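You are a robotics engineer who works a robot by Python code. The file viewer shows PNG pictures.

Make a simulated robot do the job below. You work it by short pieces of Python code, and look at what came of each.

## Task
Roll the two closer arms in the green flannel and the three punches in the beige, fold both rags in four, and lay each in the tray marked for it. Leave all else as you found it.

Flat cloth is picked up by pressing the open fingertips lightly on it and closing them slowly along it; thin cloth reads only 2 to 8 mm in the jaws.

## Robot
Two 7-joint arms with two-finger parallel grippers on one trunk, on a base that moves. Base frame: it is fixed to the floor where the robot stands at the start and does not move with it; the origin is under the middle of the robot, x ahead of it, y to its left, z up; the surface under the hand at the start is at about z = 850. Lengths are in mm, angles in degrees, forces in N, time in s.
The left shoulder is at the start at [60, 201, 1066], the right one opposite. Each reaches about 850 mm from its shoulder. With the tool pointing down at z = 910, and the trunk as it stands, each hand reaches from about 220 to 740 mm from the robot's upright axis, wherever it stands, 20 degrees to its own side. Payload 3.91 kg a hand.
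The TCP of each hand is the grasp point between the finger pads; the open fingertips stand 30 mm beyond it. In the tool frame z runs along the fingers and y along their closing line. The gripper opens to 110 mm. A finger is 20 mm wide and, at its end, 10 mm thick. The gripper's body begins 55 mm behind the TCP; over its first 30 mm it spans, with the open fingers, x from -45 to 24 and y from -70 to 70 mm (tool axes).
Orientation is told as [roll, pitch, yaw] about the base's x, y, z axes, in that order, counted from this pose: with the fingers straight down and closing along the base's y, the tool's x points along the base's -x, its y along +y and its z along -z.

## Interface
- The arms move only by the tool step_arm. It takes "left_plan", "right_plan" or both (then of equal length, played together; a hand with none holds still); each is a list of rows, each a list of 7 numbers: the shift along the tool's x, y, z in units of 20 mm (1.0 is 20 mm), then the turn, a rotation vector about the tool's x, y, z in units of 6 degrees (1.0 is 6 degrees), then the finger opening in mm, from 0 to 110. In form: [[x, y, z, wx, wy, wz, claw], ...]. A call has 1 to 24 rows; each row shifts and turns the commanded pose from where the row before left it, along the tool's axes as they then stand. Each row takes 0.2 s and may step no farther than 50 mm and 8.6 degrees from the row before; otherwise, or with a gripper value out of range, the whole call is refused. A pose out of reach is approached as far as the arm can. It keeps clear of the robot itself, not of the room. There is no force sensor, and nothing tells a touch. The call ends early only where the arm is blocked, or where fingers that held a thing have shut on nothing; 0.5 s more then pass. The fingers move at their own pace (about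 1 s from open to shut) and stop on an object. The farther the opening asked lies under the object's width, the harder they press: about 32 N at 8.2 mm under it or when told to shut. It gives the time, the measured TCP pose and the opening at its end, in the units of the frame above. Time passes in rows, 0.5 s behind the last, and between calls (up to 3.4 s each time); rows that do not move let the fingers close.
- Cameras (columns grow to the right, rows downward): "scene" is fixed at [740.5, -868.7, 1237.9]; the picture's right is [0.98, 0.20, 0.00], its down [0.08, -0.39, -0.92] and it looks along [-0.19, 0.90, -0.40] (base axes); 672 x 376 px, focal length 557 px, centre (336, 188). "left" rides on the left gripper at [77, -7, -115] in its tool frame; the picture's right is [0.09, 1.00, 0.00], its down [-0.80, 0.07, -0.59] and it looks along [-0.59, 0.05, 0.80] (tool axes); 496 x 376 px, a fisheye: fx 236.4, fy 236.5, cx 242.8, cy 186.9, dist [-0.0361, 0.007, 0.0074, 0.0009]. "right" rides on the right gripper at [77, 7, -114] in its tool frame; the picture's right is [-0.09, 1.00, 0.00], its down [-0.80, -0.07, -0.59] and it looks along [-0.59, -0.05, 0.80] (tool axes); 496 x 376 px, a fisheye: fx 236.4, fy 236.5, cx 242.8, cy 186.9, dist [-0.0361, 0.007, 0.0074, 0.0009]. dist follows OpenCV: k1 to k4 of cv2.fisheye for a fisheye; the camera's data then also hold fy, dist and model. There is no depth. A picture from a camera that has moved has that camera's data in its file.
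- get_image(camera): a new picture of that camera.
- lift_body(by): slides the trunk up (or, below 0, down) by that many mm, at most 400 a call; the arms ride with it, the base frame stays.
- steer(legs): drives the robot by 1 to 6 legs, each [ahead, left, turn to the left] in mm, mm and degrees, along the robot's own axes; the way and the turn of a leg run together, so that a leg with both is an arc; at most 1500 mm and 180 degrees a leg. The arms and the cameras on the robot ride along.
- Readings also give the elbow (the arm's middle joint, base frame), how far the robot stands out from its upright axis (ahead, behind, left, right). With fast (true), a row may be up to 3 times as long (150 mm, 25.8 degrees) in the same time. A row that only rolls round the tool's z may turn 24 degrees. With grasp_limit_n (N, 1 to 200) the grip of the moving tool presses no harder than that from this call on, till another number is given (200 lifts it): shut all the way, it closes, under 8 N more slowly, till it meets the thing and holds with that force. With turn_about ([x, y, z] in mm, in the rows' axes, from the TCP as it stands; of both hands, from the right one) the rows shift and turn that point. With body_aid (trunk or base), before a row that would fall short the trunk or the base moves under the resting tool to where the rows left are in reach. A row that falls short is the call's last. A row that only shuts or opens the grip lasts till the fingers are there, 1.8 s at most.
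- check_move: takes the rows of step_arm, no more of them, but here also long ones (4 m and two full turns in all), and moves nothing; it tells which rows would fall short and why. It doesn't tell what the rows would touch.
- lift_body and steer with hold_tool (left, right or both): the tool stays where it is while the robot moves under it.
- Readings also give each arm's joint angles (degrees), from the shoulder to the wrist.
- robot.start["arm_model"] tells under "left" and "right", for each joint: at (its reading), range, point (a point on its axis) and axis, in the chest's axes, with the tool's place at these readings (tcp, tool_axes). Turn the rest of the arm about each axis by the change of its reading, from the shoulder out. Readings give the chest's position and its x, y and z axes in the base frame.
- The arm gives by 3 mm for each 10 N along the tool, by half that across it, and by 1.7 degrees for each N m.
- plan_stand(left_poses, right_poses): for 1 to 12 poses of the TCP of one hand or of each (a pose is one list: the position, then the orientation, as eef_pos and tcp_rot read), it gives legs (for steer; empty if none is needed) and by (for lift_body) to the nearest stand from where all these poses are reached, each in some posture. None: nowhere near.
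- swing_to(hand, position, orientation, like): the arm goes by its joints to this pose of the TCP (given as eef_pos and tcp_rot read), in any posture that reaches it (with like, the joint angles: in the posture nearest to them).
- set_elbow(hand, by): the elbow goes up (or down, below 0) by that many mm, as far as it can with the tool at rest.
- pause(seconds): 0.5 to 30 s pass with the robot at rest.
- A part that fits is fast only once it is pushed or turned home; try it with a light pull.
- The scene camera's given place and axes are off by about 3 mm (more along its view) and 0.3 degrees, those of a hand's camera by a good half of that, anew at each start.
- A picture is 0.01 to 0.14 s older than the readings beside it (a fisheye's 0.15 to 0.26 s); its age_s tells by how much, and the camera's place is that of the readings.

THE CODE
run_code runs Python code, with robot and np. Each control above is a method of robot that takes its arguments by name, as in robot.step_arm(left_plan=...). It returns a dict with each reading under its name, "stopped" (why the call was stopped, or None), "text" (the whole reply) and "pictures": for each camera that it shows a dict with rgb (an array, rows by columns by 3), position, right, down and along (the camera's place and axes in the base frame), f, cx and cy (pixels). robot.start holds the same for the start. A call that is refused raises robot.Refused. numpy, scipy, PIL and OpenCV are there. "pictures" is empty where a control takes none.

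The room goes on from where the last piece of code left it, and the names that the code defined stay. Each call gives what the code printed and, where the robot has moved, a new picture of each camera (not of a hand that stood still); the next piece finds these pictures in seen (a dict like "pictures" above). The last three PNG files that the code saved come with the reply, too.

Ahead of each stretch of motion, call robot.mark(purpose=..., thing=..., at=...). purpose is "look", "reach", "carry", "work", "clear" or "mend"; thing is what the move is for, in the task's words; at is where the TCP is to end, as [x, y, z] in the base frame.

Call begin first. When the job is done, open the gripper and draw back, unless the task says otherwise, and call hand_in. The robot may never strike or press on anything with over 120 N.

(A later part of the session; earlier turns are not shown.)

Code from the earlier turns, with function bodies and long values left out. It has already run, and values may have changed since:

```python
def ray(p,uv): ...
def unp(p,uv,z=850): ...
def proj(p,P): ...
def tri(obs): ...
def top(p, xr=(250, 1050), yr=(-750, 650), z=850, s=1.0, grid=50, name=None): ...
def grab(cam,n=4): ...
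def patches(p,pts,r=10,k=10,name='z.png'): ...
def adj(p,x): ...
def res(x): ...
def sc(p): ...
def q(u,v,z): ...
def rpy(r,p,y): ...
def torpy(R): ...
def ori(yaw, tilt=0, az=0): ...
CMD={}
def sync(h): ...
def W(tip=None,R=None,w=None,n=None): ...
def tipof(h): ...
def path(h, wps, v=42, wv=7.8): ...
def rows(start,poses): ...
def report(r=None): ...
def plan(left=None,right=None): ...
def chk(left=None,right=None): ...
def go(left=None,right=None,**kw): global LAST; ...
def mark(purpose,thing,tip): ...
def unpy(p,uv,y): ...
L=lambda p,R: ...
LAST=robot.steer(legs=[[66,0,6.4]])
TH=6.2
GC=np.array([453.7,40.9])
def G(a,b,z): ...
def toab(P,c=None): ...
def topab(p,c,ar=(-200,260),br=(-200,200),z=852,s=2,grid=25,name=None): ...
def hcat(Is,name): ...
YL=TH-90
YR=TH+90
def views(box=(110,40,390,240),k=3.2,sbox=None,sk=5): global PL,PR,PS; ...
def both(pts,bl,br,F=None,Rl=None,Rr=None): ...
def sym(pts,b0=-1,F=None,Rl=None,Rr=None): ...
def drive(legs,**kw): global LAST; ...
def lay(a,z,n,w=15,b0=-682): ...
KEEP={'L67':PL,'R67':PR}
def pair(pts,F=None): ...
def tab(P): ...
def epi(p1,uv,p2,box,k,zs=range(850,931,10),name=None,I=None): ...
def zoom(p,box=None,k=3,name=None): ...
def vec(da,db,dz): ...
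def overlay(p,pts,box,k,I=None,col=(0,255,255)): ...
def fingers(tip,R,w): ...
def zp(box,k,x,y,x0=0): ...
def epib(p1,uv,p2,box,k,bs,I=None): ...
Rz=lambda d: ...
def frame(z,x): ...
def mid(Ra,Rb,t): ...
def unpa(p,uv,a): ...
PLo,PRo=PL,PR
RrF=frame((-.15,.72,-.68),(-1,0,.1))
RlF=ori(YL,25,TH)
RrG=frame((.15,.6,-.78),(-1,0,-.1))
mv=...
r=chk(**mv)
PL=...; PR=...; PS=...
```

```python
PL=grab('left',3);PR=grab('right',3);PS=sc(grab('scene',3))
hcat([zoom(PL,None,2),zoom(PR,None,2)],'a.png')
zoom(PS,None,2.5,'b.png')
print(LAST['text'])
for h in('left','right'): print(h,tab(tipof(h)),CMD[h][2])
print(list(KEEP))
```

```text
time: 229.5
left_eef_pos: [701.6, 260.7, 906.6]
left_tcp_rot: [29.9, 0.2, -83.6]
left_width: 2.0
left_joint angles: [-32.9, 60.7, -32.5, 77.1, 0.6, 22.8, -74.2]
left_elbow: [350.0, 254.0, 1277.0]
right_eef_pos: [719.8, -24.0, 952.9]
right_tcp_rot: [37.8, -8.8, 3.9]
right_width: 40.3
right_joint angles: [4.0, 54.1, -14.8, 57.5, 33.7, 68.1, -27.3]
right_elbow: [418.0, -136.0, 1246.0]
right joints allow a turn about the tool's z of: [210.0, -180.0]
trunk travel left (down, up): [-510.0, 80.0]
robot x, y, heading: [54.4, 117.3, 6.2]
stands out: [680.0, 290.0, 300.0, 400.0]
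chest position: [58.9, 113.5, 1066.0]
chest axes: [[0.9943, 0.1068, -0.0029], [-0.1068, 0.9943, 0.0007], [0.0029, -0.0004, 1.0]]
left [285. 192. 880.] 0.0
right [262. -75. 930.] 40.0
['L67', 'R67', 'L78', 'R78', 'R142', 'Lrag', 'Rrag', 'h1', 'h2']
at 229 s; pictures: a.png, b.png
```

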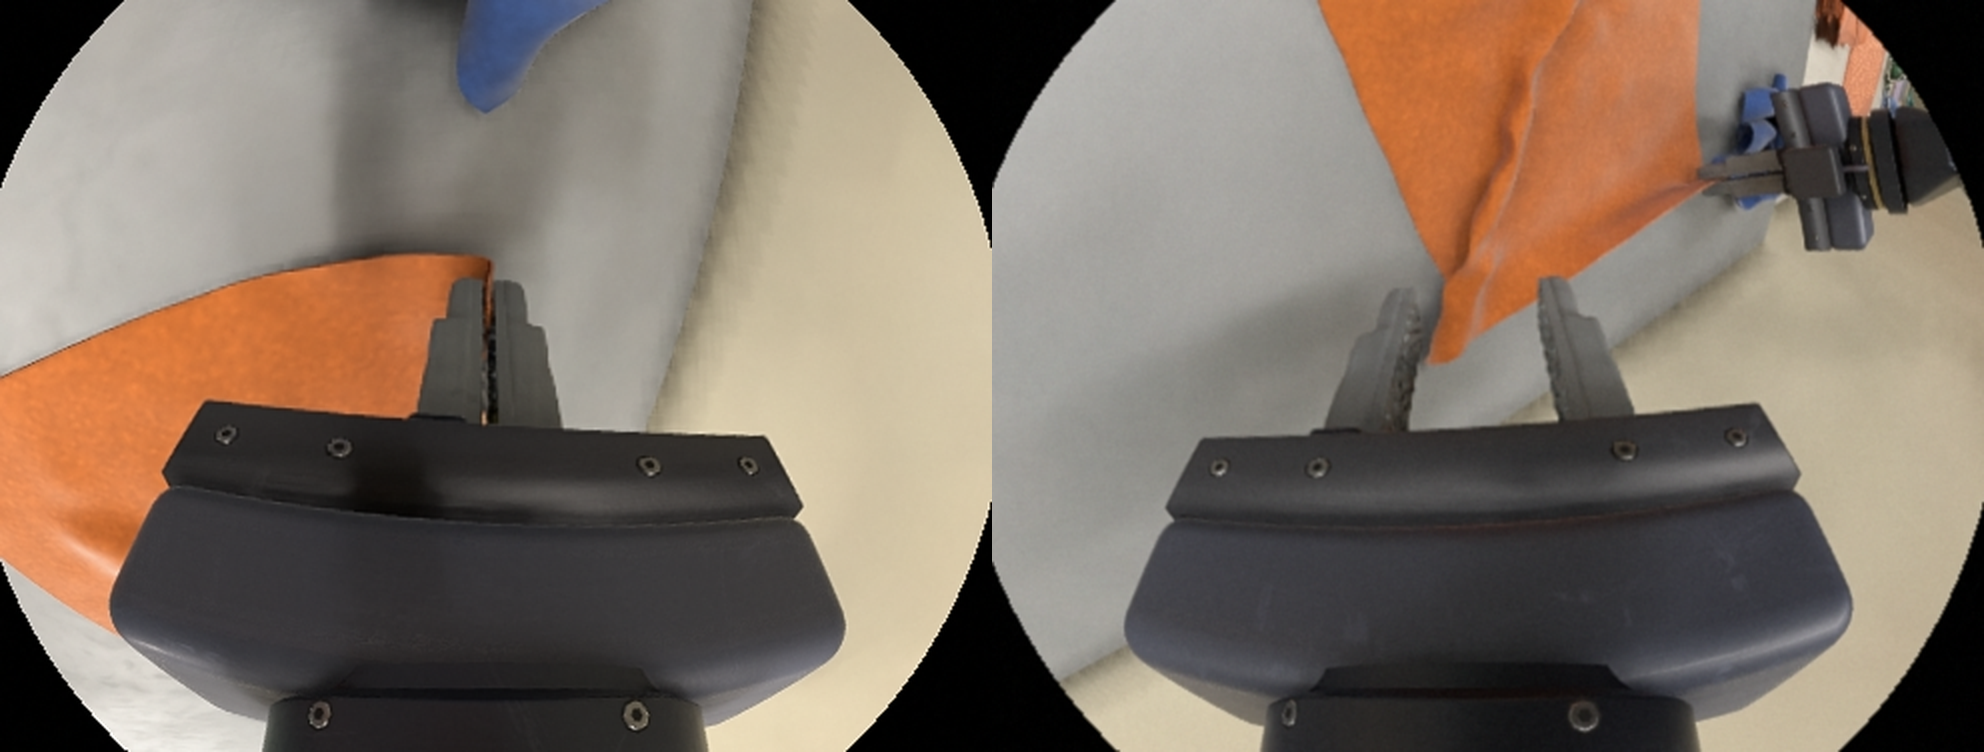

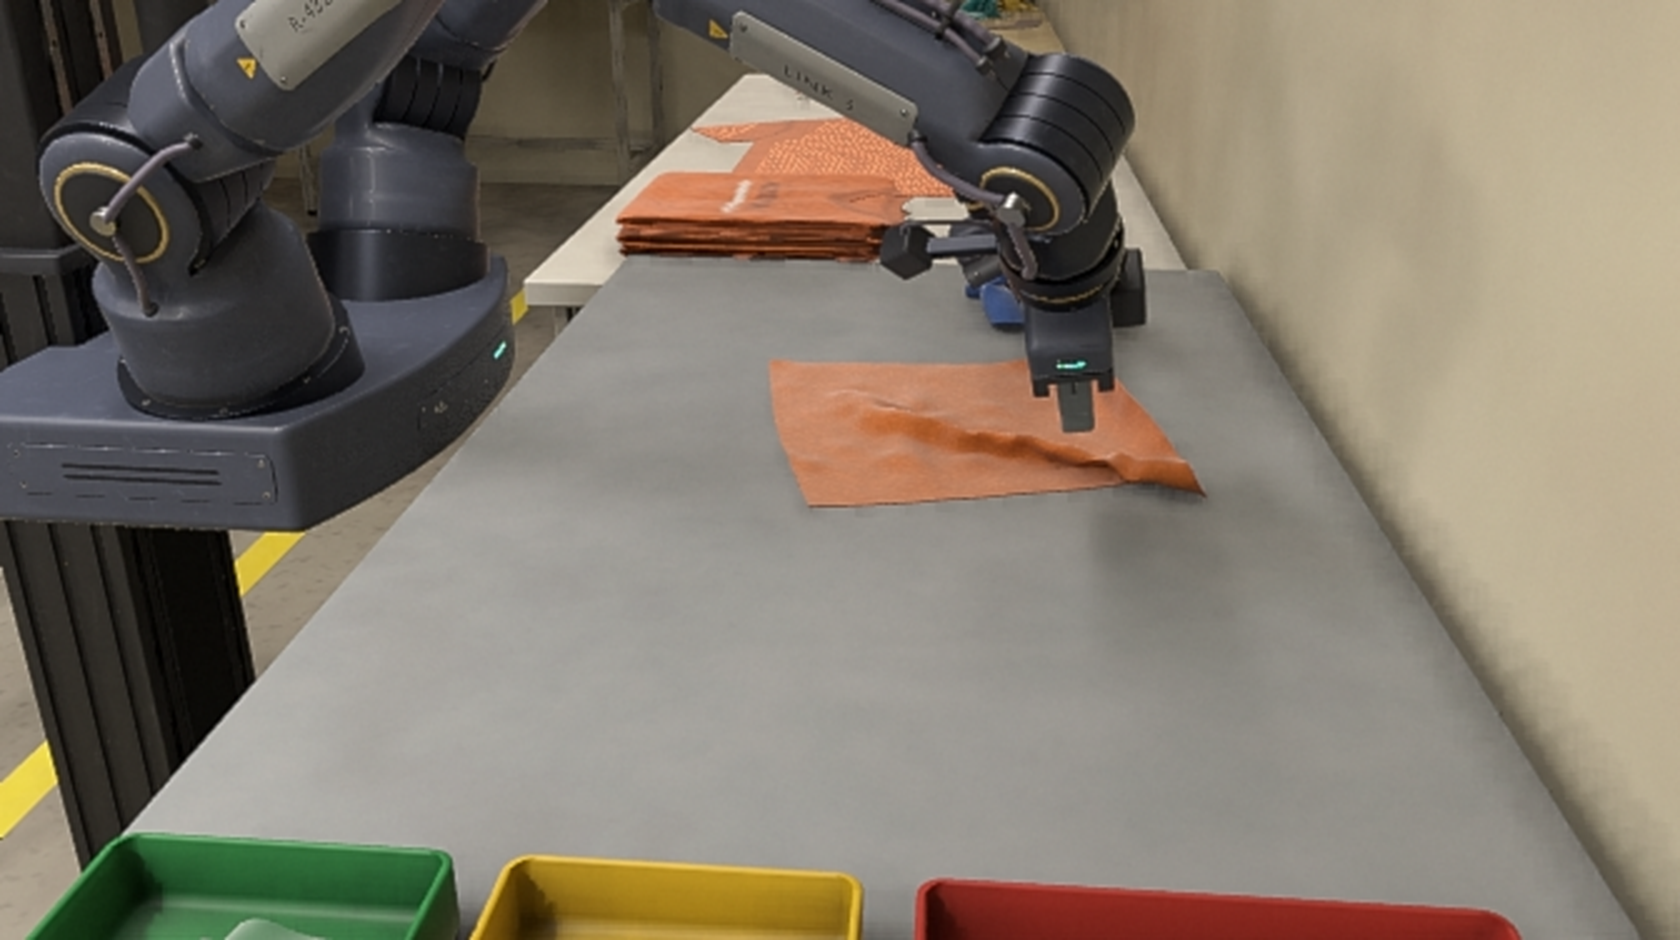

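```python
zoom(PS,(400,150,500,215),12,'b.png')
zoom(PR,(170,60,380,210),6,'a.png')
I=topab(PR,GC,(0,420),(-150,260),z=853,s=2.5,name='c.png')
```

```text
at 229 s; pictures: b.png, a.png, c.png
```

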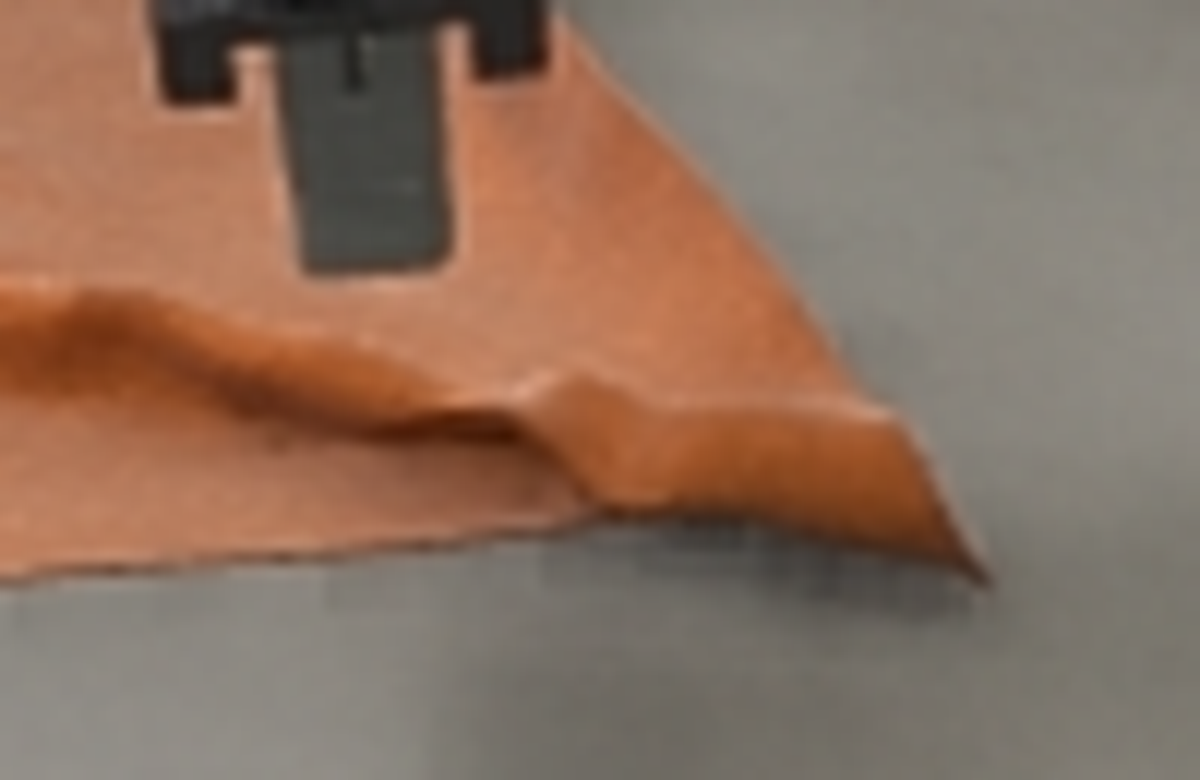

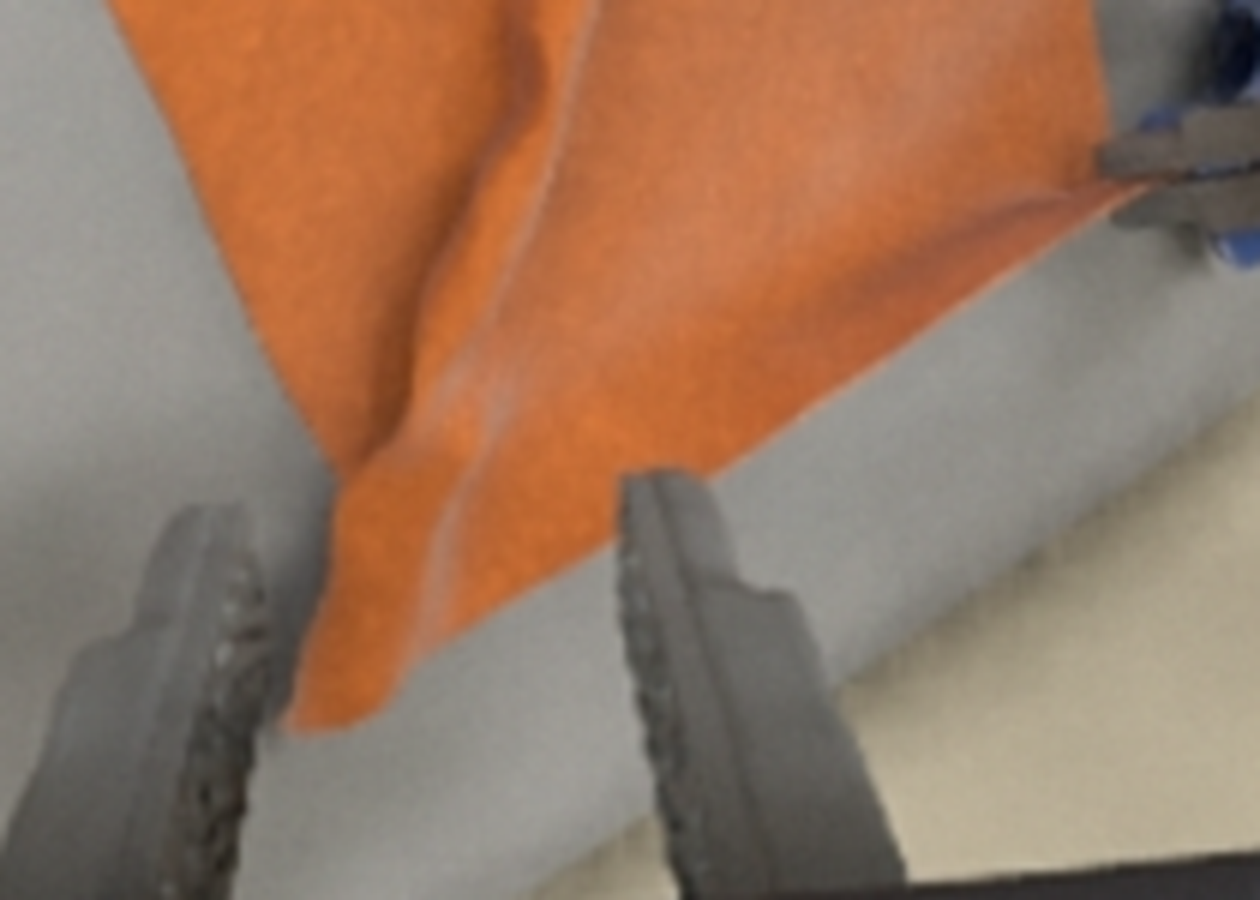

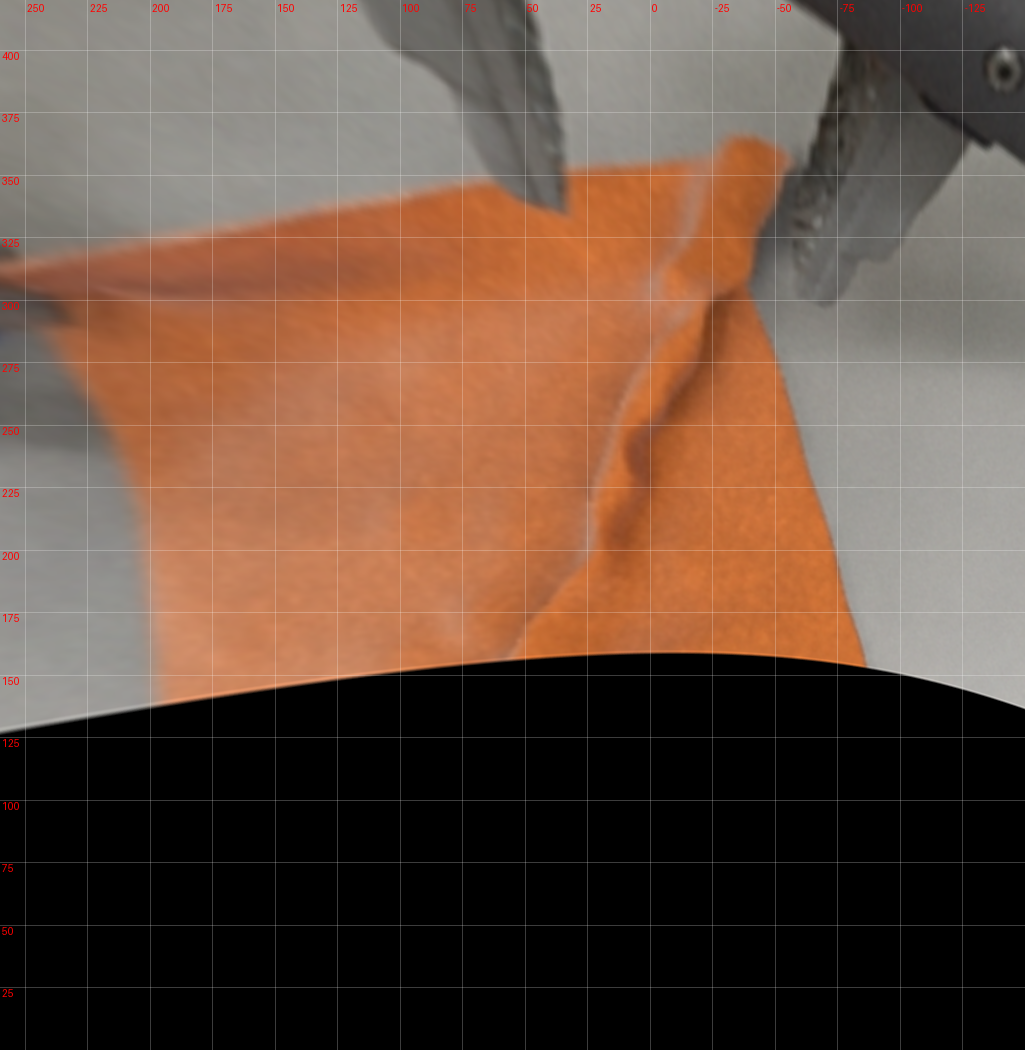

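```python
S=lambda x,y:zp((400,150),12,x,y); Q=lambda x,y:zp((170,60),6,x,y)
for nm,s,q in [('corner',(992,587),(281,728)),('ridge top far',(897,418),(378,714)),('kink',(605,515),(338,478)),('bump',(575,375),(450,400))]:
    X,e=tri([(PS,S(*s)),(PR,Q(*q))]); print(nm,tab(X),e)
I=epi(PS,S(897,418),PR,(170,60,380,210),6,zs=range(850,885,5))
I=epi(PS,S(855,395),PR,(170,60,380,210),6,zs=range(850,885,5),I=I);I=epi(PS,S(992,587),PR,(170,60,380,210),6,zs=range(850,885,5),I=I); I.save('a.png')
```

```text
corner [356.7 -56.7 851.4] [array([ 0.3, -0.4]), array([-0.4, -0.5])]
ridge top far [342.6 -47.8 873.1] [array([ 0.4, -0.5]), array([-0.6, -0.7])]
kink [304.5 -38.9 852.3] [array([ 0.4, -0.3]), array([-0.5, -0.6])]
bump [297.8 -16.  860.7] [array([-1.8,  1.5]), array([2.2, 3.1])]
at 229 s; pictures: a.png
```

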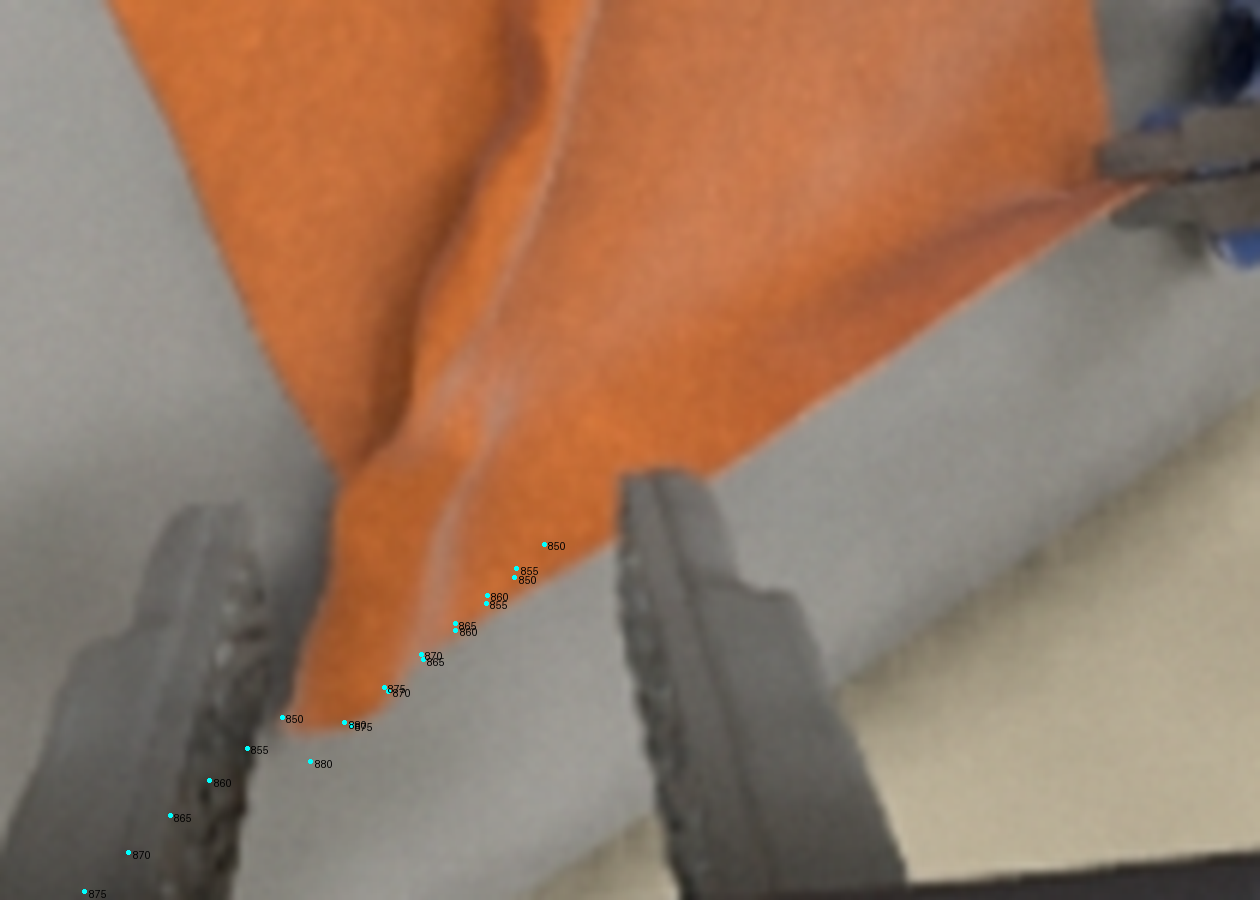

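```python
for uv in [(243,56),(229,30),(270,20)]: print(tab(unp(PL,uv,852)))
r=chk(left=[W(G(294,240,864),ori(YL,18,TH),0,5)])
for a,tl in[(345,0),(345,10),(330,0),(315,0)]:
    r=robot.check_move(right_plan=rows(CMD['right'],[(G(a,-45,850)-30*ori(YR,tl,TH)[:,2],ori(YR,tl,TH),26)])); print(a,tl,r['text'][:260])
```

```text
[294.9 255.3 852. ]
[282.  274.2 852. ]
[314.6 286.  852. ]
5 rows: every row is in reach
345 0 right hand would fall short: row 1 (row 1: joint 4 at its end (1 is at the shoulder); short by 51.0 mm and 39.0 degrees; no clear posture reaches the last pose from here; it does with the base 100.0 mm ahead and 0.0 to the left; it does with the tool turned by
345 10 every row is in reach
330 0 right hand would fall short: row 1 (row 1: joint 4 at its end (1 is at the shoulder); short by 29.0 mm and 24.0 degrees; no clear posture reaches the last pose from here; it does with the base 100.0 mm ahead and 0.0 to the left; it does with the tool turned by
315 0 every row is in reach
at 229 s; pictures: scene
```

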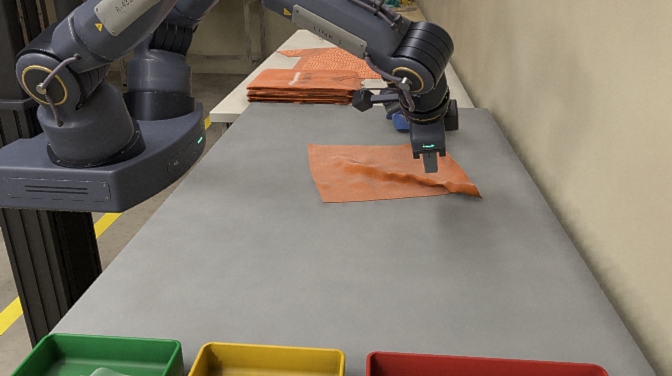

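```python
L=[W(G(285,192,880),None,0,2),W(G(304,221,861),ori(YL,14,TH),0,8)]
Rr=[W(G(210,-70,955),ori(YR+8),28,13)]
r=chk(left=L,right=Rr)
if 'every row' in r['text']:
    mark('work','orange rag: pull it flat by its corner',G(304,221,861))
    go(left=L,right=Rr)
    views(box=(0,0,496,376),k=2,sbox=(280,110,520,230),sk=6)
```

```text
13 rows: every row is in reach
t 233.4 stopped None base [54.4, 117.3, 6.2] chest [59.0, 113.9, 1065.6]
left tip [732.2 293.6 861.9] err [0.2 0.2 0.9] rot [14.2, 0.0, -83.6] w 2.0 q [-21.5, 67.6, -27.8, 54.0, 4.3, 50.3, -82.1]
right tip [670.6  -7.  954.8] err [ 0.6 -1.  -0.2] rot [-0.1, -0.3, 104.1] w 27.3 q [-15.4, 48.3, -18.0, 64.6, -6.8, 69.5, -92.5]
at 233 s; pictures: scene, right, left, a.png, b.png
```

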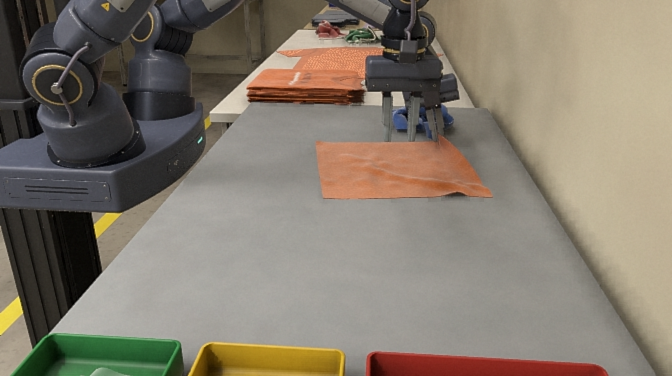

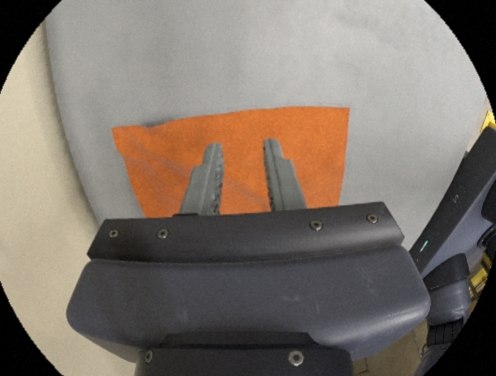

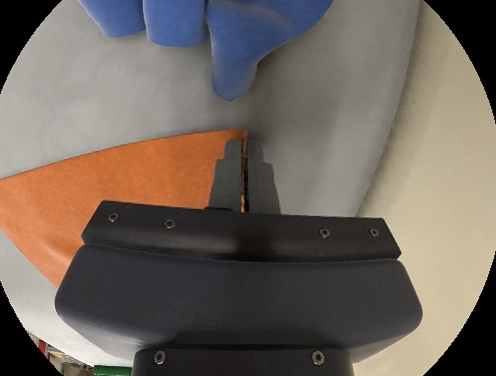

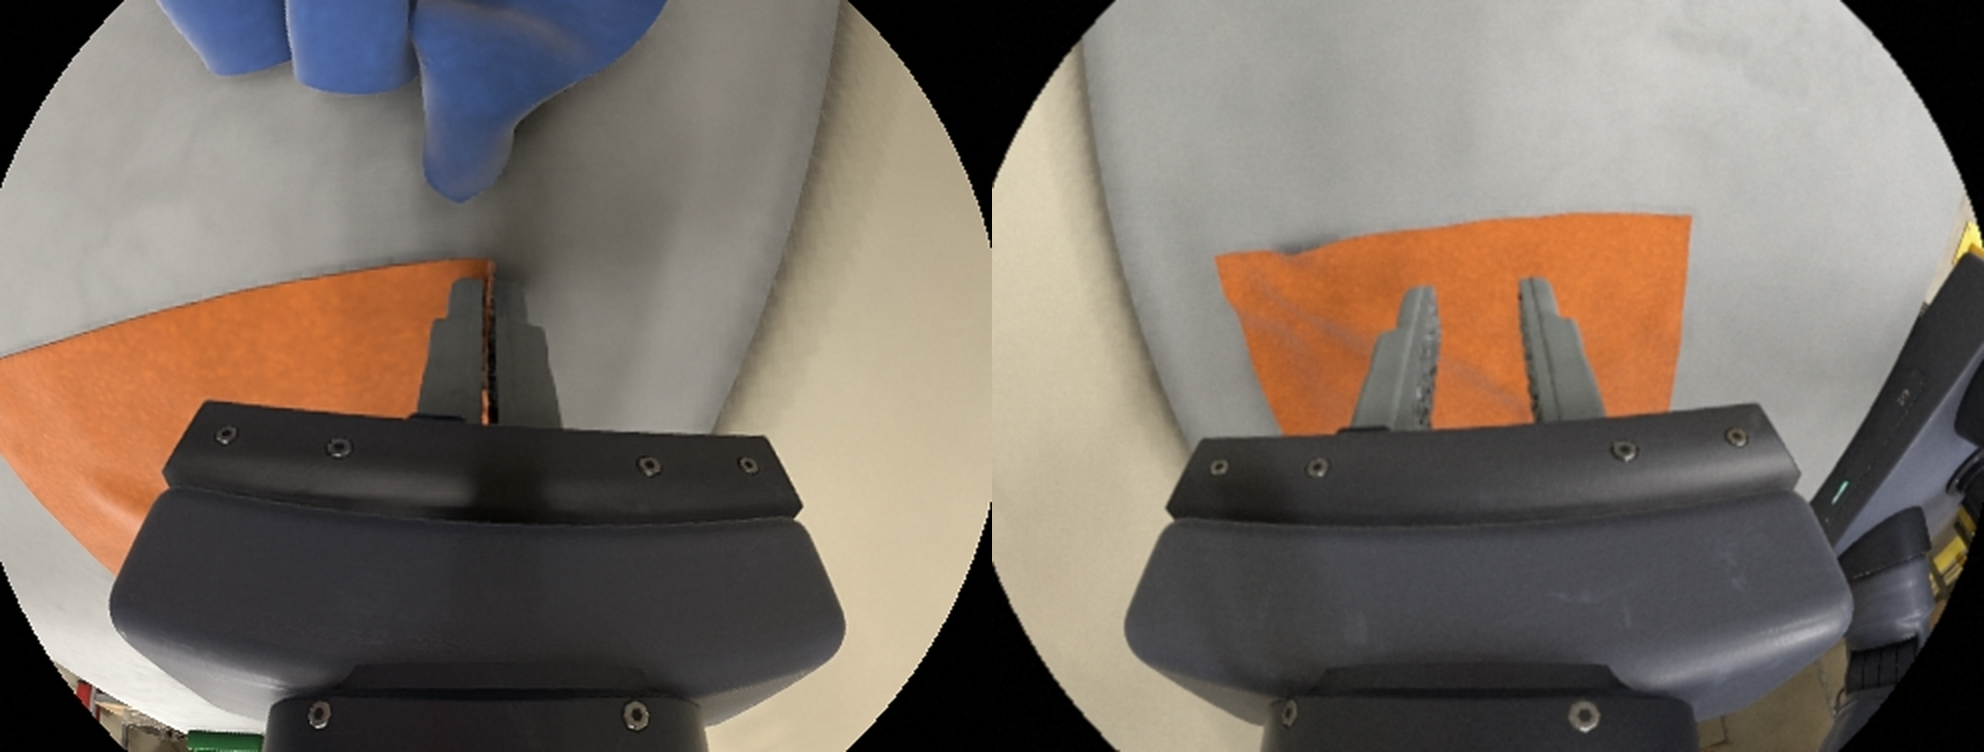

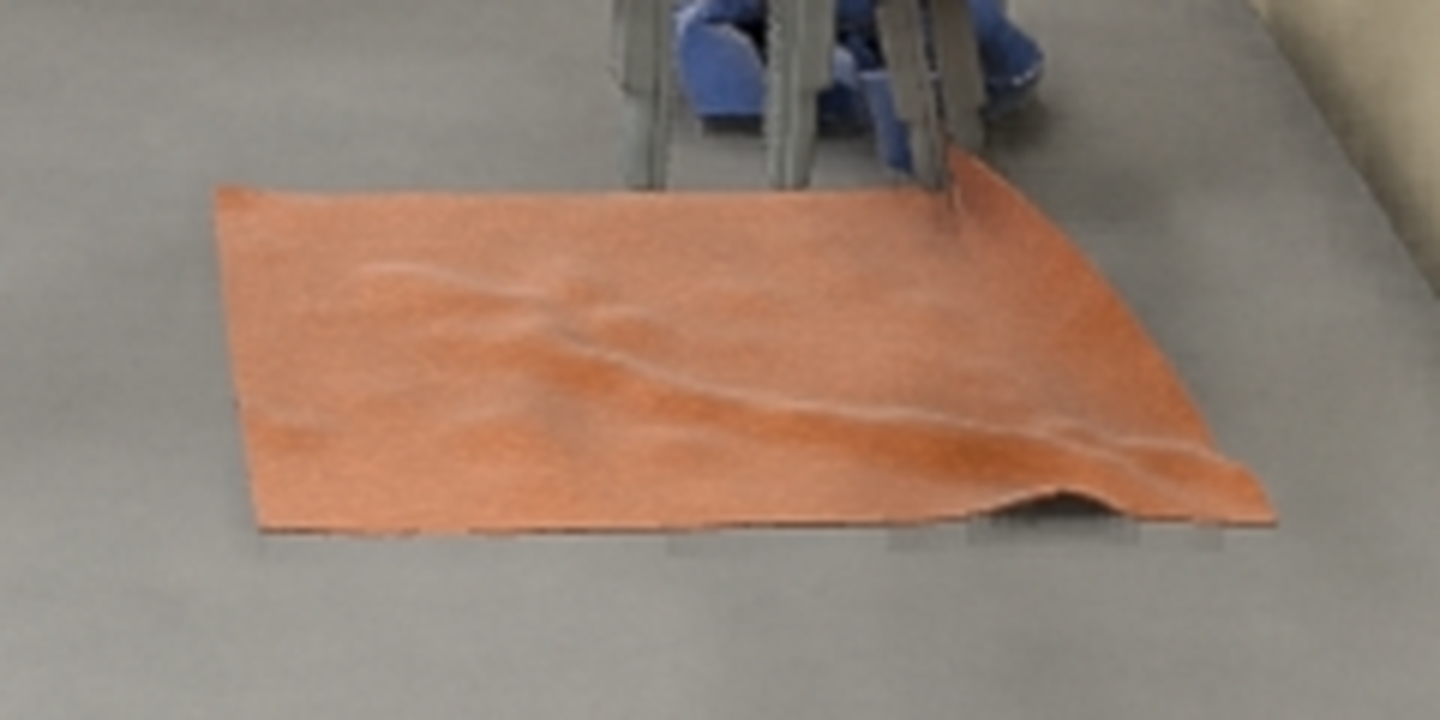

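```python
KEEP['Lblue2']=PL
S=lambda x,y:zp((280,110),6,x,y)
print('NL',tab(unp(PS,S(214,190),852)),'NR',tab(unp(PS,S(260,528),852)),'FR',tab(unp(PS,S(1278,521),852)))
print('NR',tab(unp(PR,zp((0,0),2,1692,216,992),852)),'FR',tab(unp(PR,zp((0,0),2,1215,256,992),852)))
print('left edge',[tab(unp(PL,zp((0,0),2,x,y),852)) for x,y in[(2,356),(120,322),(240,292)]])
L=[W(G(312,221,860),ori(YL,16,TH),16,2),W(G(340,224,862),ori(YL,22,TH),30,3),W(G(325,224,900),ori(YL,16,TH),30,2),W(G(260,222,945),ori(YL+5,5,TH),28,3),W(G(185,215,950),ori(YL+10),28,3)]
r=chk(left=L)
if 'every row' in r['text']:
    mark('clear','orange rag corner',G(325,224,900))
    go(left=L)
    views(box=(0,0,496,376),k=2,sbox=(280,110,520,230),sk=6)
```

```text
NL [ 37.3 209.7 852. ] NR [ 88.4 -84.  852. ] FR [374.5 -49.  852. ]
NR [ 87.7 -84.8 852. ] FR [374.6 -47.8 852. ]
left edge [array([ 91.2, 213.2, 852. ]), array([165., 221., 852.]), array([217.9, 227.2, 852. ])]
13 rows: every row is in reach
t 236.5 stopped None base [54.4, 117.3, 6.2] chest [58.7, 113.9, 1065.7]
left tip [614.6 274.4 950.8] err [ 0.2 -0.3  0.8] rot [0.4, 0.0, -73.7] w 26.9 q [-31.8, 51.5, -30.9, 70.2, 4.2, 66.0, -71.2]
right tip [670.8  -7.  954.8] err [ 0.8 -1.  -0.2] rot [-0.1, -0.3, 104.1] w 27.3 q [-15.3, 48.4, -17.9, 64.5, -6.8, 69.6, -92.5]
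at 236 s; pictures: scene, left, a.png, b.png
```

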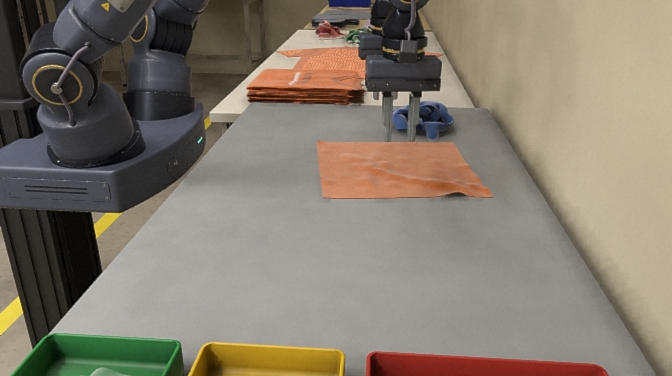

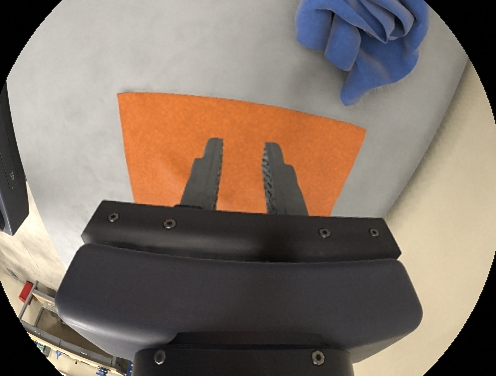

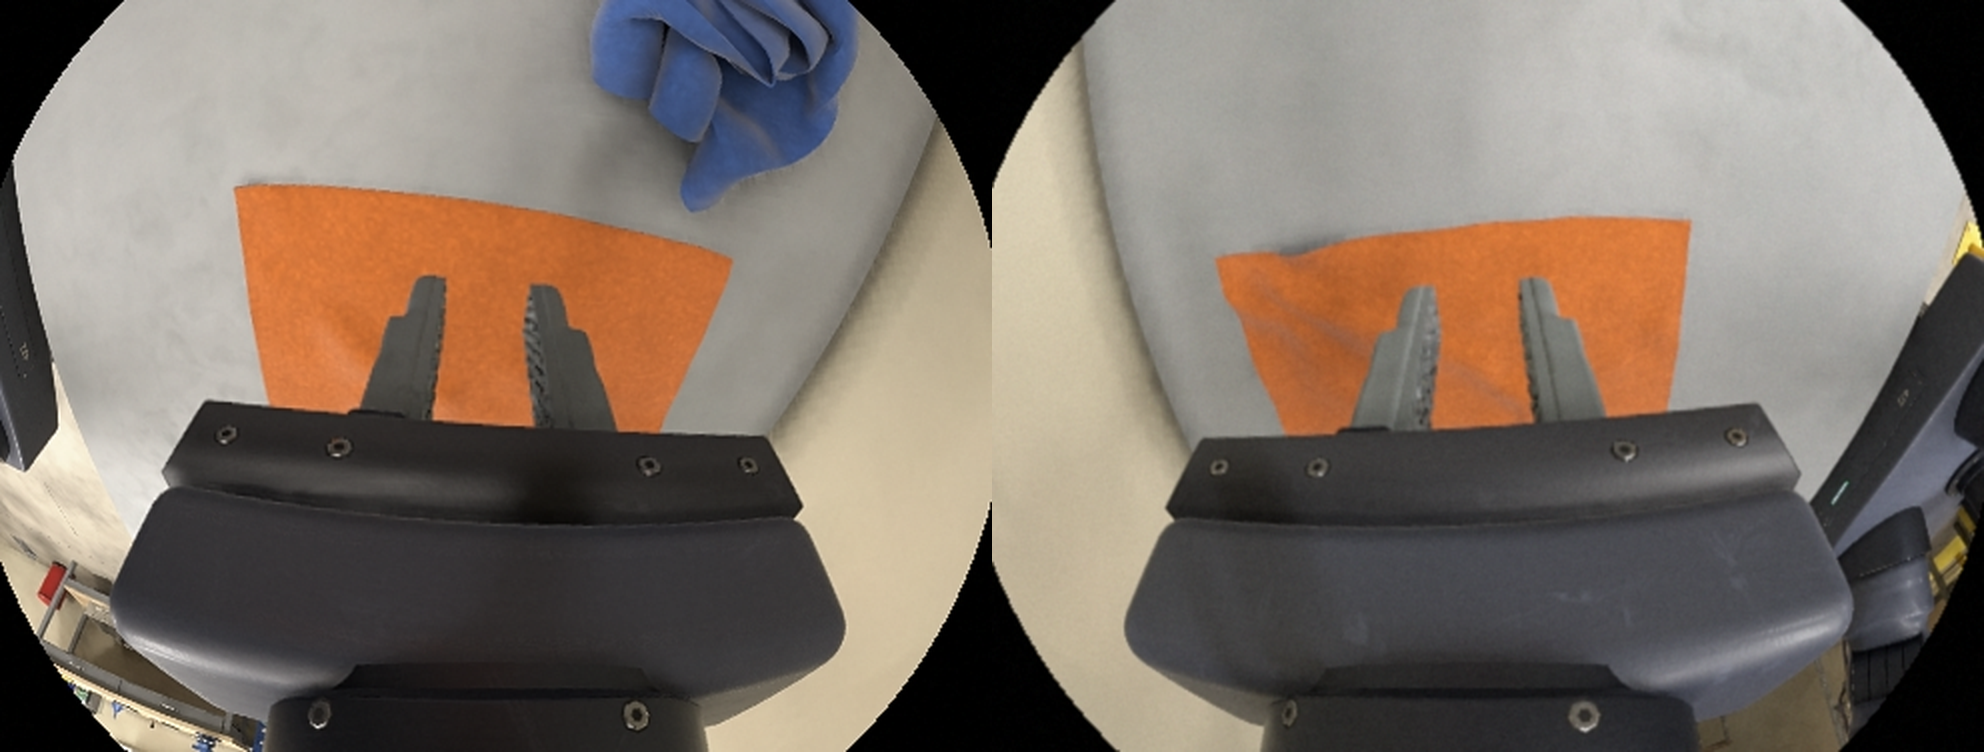

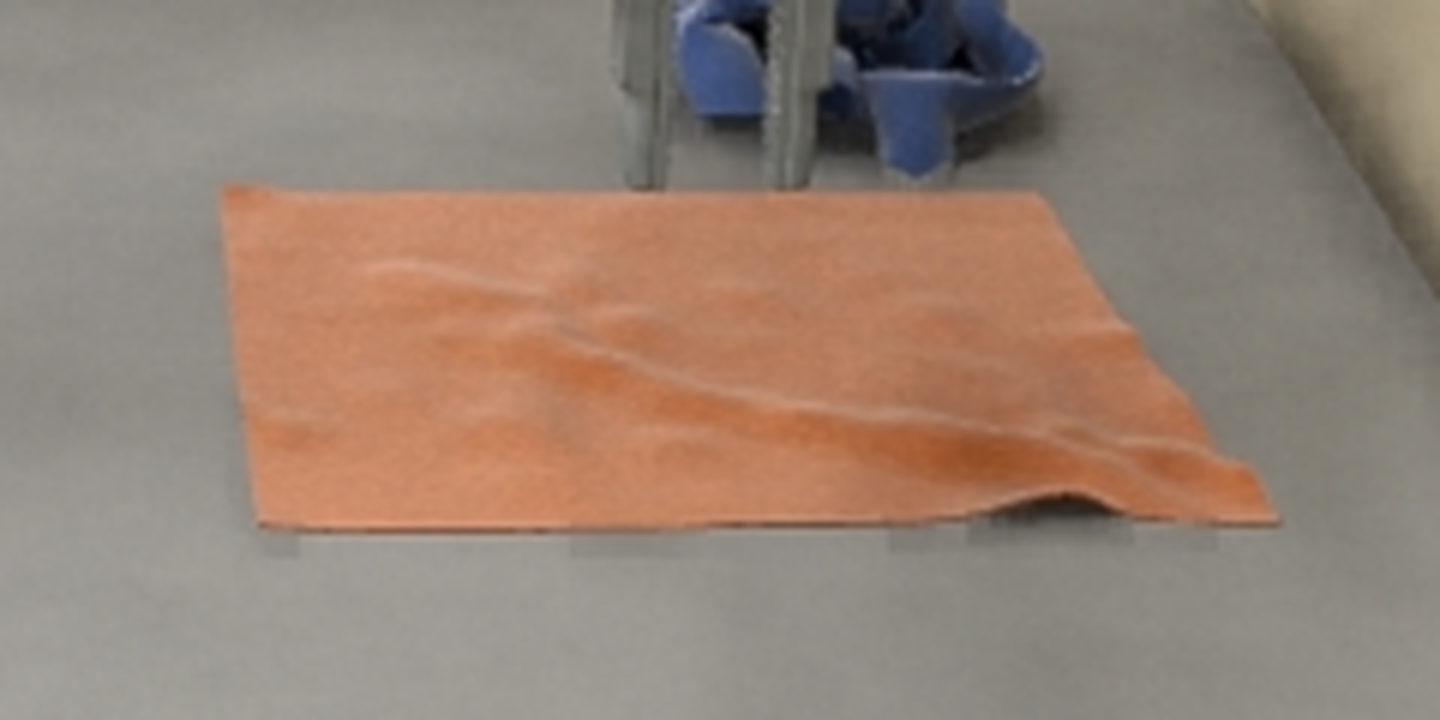

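```python
KEEP['Lblue3']=PL
Z=lambda x,y,x0=0:zp((0,0),2,x,y,x0)
NL,e=tri([(PL,Z(234,187)),(PS,S(219,187))]); print(tab(NL),e, tab(unp(PL,Z(234,187),854)))
FL=unp(PL,Z(734,261),852); print(tab(FL),tab(unp(PS,S(1040,195),852)))
NR=unp(PR,Z(1692,220,992),852); FR=unp(PR,Z(1215,257,992),852); print(tab(NR),tab(FR))
print([round(np.linalg.norm((p-q)[:2]),1) for p,q in[(NL,FL),(FL,FR),(FR,NR),(NR,NL),(NL,FR),(FL,NR)]])
ml=(NL+FL)/2; mr=(NR+FR)/2; print(tab(ml),tab(mr))
hcat([overlay(PL,[np.r_[ml[:2],852]],(100,60,400,220),3),overlay(PR,[mr],(100,60,400,220),3)],'a.png')
print(tab(unp(PL,Z(490,204),852)),tab(unp(PR,Z(1470,226,992),852)))
```

```text
[ 40.2 206.5 854. ] [array([-0.6, -0. ]), array([0.3, 0.1])] [ 41.  206.5 854. ]
[336.4 237.7 852. ] [335.4 236.4 852. ]
[ 87.2 -82.3 852. ] [374.8 -47.2 852. ]
[np.float64(297.8), np.float64(287.4), np.float64(289.8), np.float64(292.6), np.float64(419.9), np.float64(405.5)]
[188.3 222.1 853. ] [231.  -64.7 852. ]
[185.3 223.3 852. ] [215.1 -64.9 852. ]
at 236 s; pictures: a.png
```

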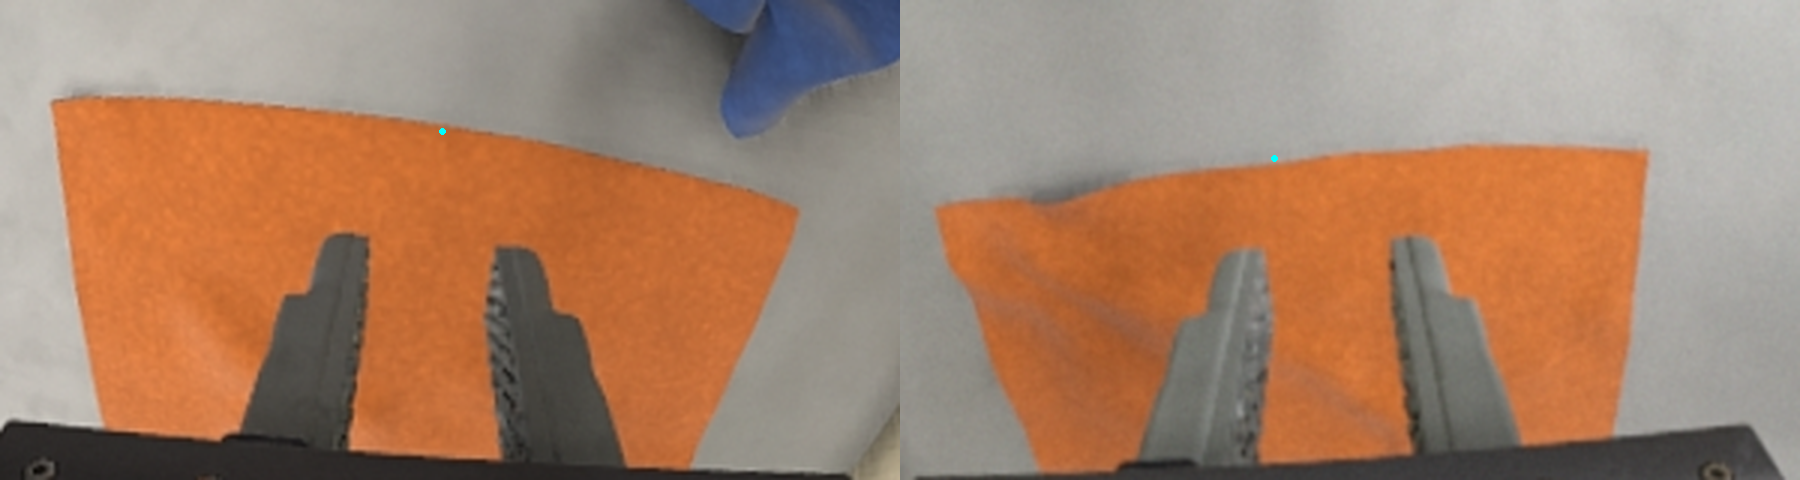

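```python
pl=(190.5,206); pr=(231.5,-47)
def pinch(p,R,w0=28,zl=885):
    return [W(G(*p,868),R,w0,4),W(G(*p,849.5),R,w0,3),W(None,None,w0,1)],[W(None,None,0,6),W(None,None,0,2),W(G(*p,zl),None,0,4)]
l1,l2=pinch(pl,ori(YL+8)); r1,r2=pinch(pr,ori(YR+8))
r=chk(left=l1+l2,right=r1+r2)
if 'every row' in r['text']:
    mark('reach','orange rag: middle of its side edges',G(*pr,850))
    go(left=l1+l2[:2],right=r1+r2[:2])
    mark('work','orange rag: first fold',G(*pr,885))
    go(left=l2[2:],right=r2[2:])
    views(box=(110,40,390,240),k=3.2,sbox=(280,110,520,230),sk=6)
```

```text
20 rows: every row is in reach
t 240.4 stopped None base [54.4, 117.3, 6.2] chest [58.1, 114.0, 1065.9]
left tip [621.7 266.3 852.4] err [0.8 0.  2.9] rot [0.2, 0.3, -75.6] w 0.0 q [-27.9, 61.3, -28.7, 71.4, 6.1, 55.1, -73.2]
right tip [689.6  18.5 851.8] err [ 0.6 -0.7  2.3] rot [-0.4, -0.3, 104.1] w 0.0 q [-12.3, 60.6, -16.1, 61.8, -6.6, 59.7, -90.6]
t 241.7 stopped None base [54.4, 117.3, 6.2] chest [58.8, 113.9, 1066.0]
left tip [621.  266.3 885.4] err [0.1 0.1 0.4] rot [0.2, 0.2, -75.6] w 0.0 q [-29.2, 57.9, -29.0, 71.0, 5.1, 58.8, -72.7]
right tip [689.2  18.6 884.7] err [ 0.2 -0.6 -0.3] rot [-0.2, -0.3, 104.1] w 0.0 q [-13.4, 57.7, -16.0, 61.1, -7.0, 63.7, -90.3]
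at 242 s; pictures: scene, right, left, a.png, b.png
```

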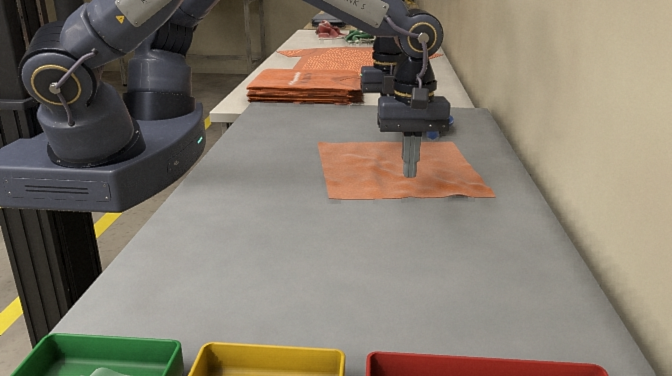

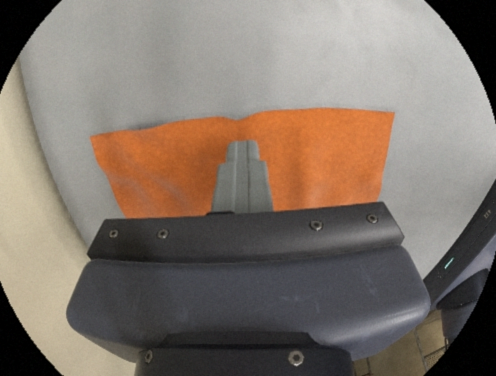

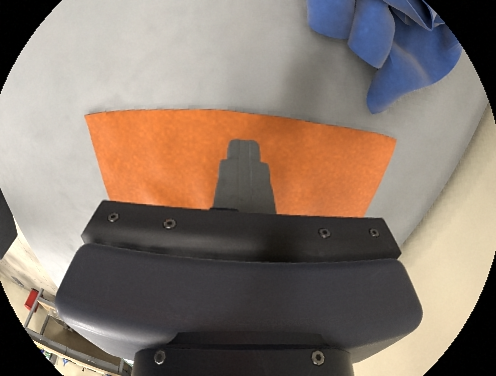

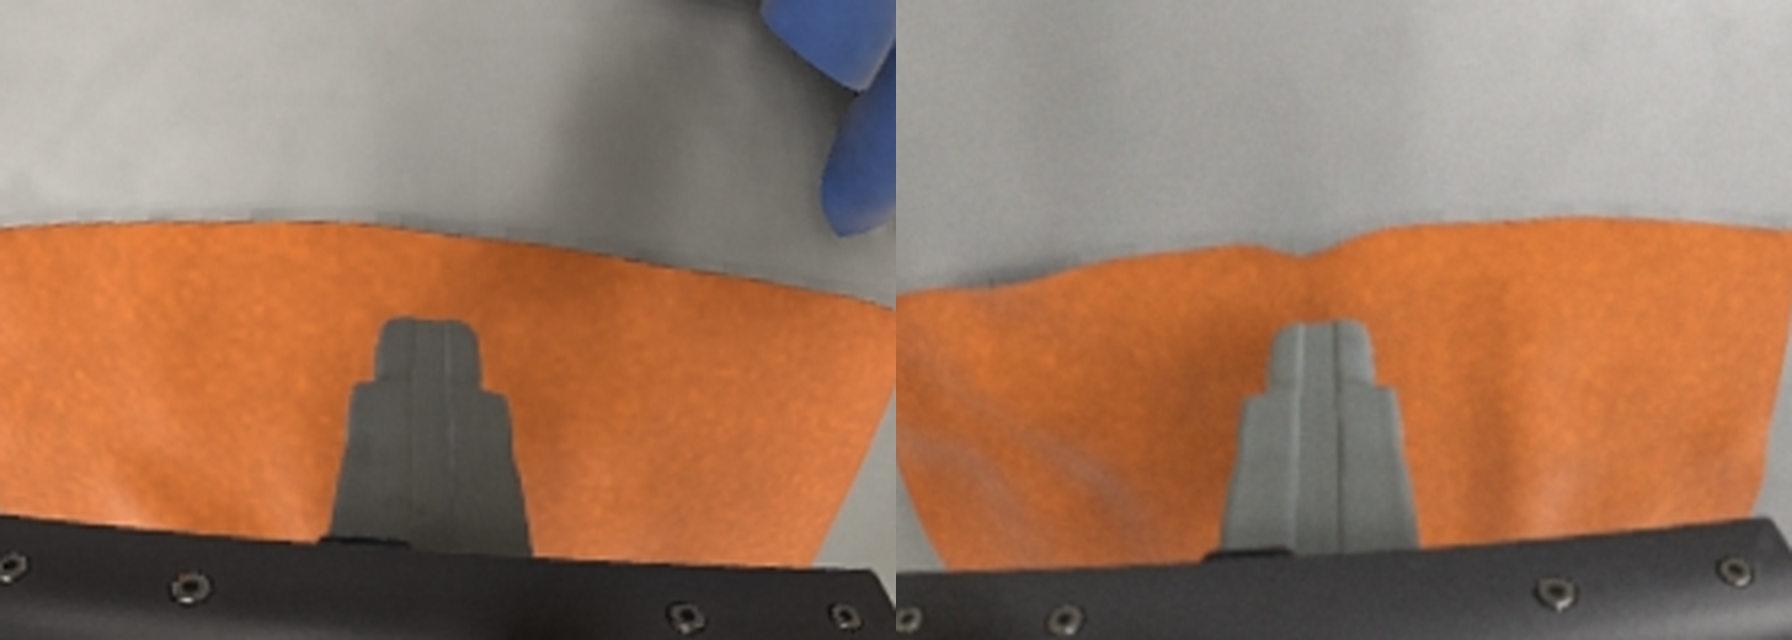

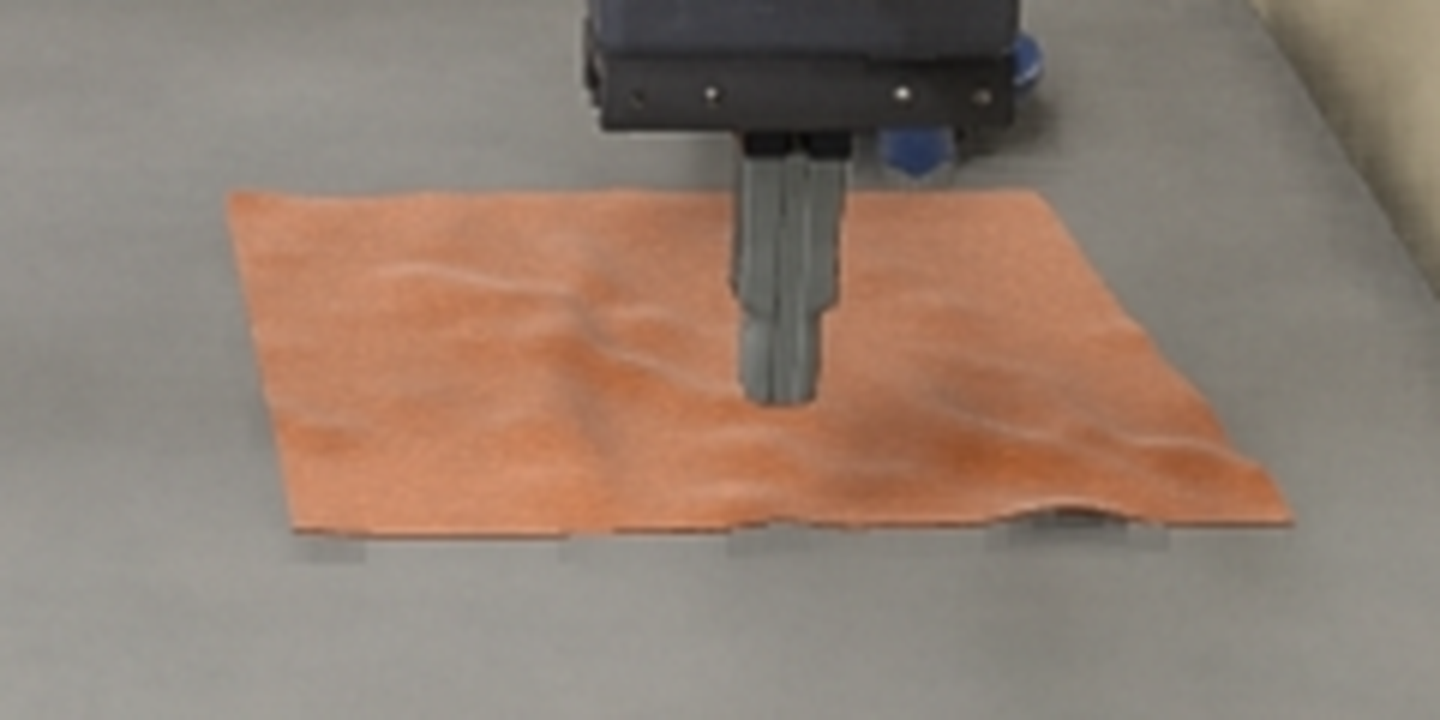

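```python
hcat([zoom(PL,(70,80,410,170),5)],'a.png'); zoom(PR,(70,80,410,170),5,'b.png')
print(tab(unp(PL,(83.5,114.5),854)),tab(unp(PL,(396,139),852)))
print(tab(unp(PR,(90,137),852)),tab(unp(PR,(394,112.5),852)),tab(unp(PR,(237.5,120),856)))
```

```text
[ 42.9 201.  854. ] [333.2 242.8 852. ]
[378.4 -45.  852. ] [ 97.9 -83.8 852. ] [236.9 -60.7 856. ]
at 242 s; pictures: a.png, b.png
```

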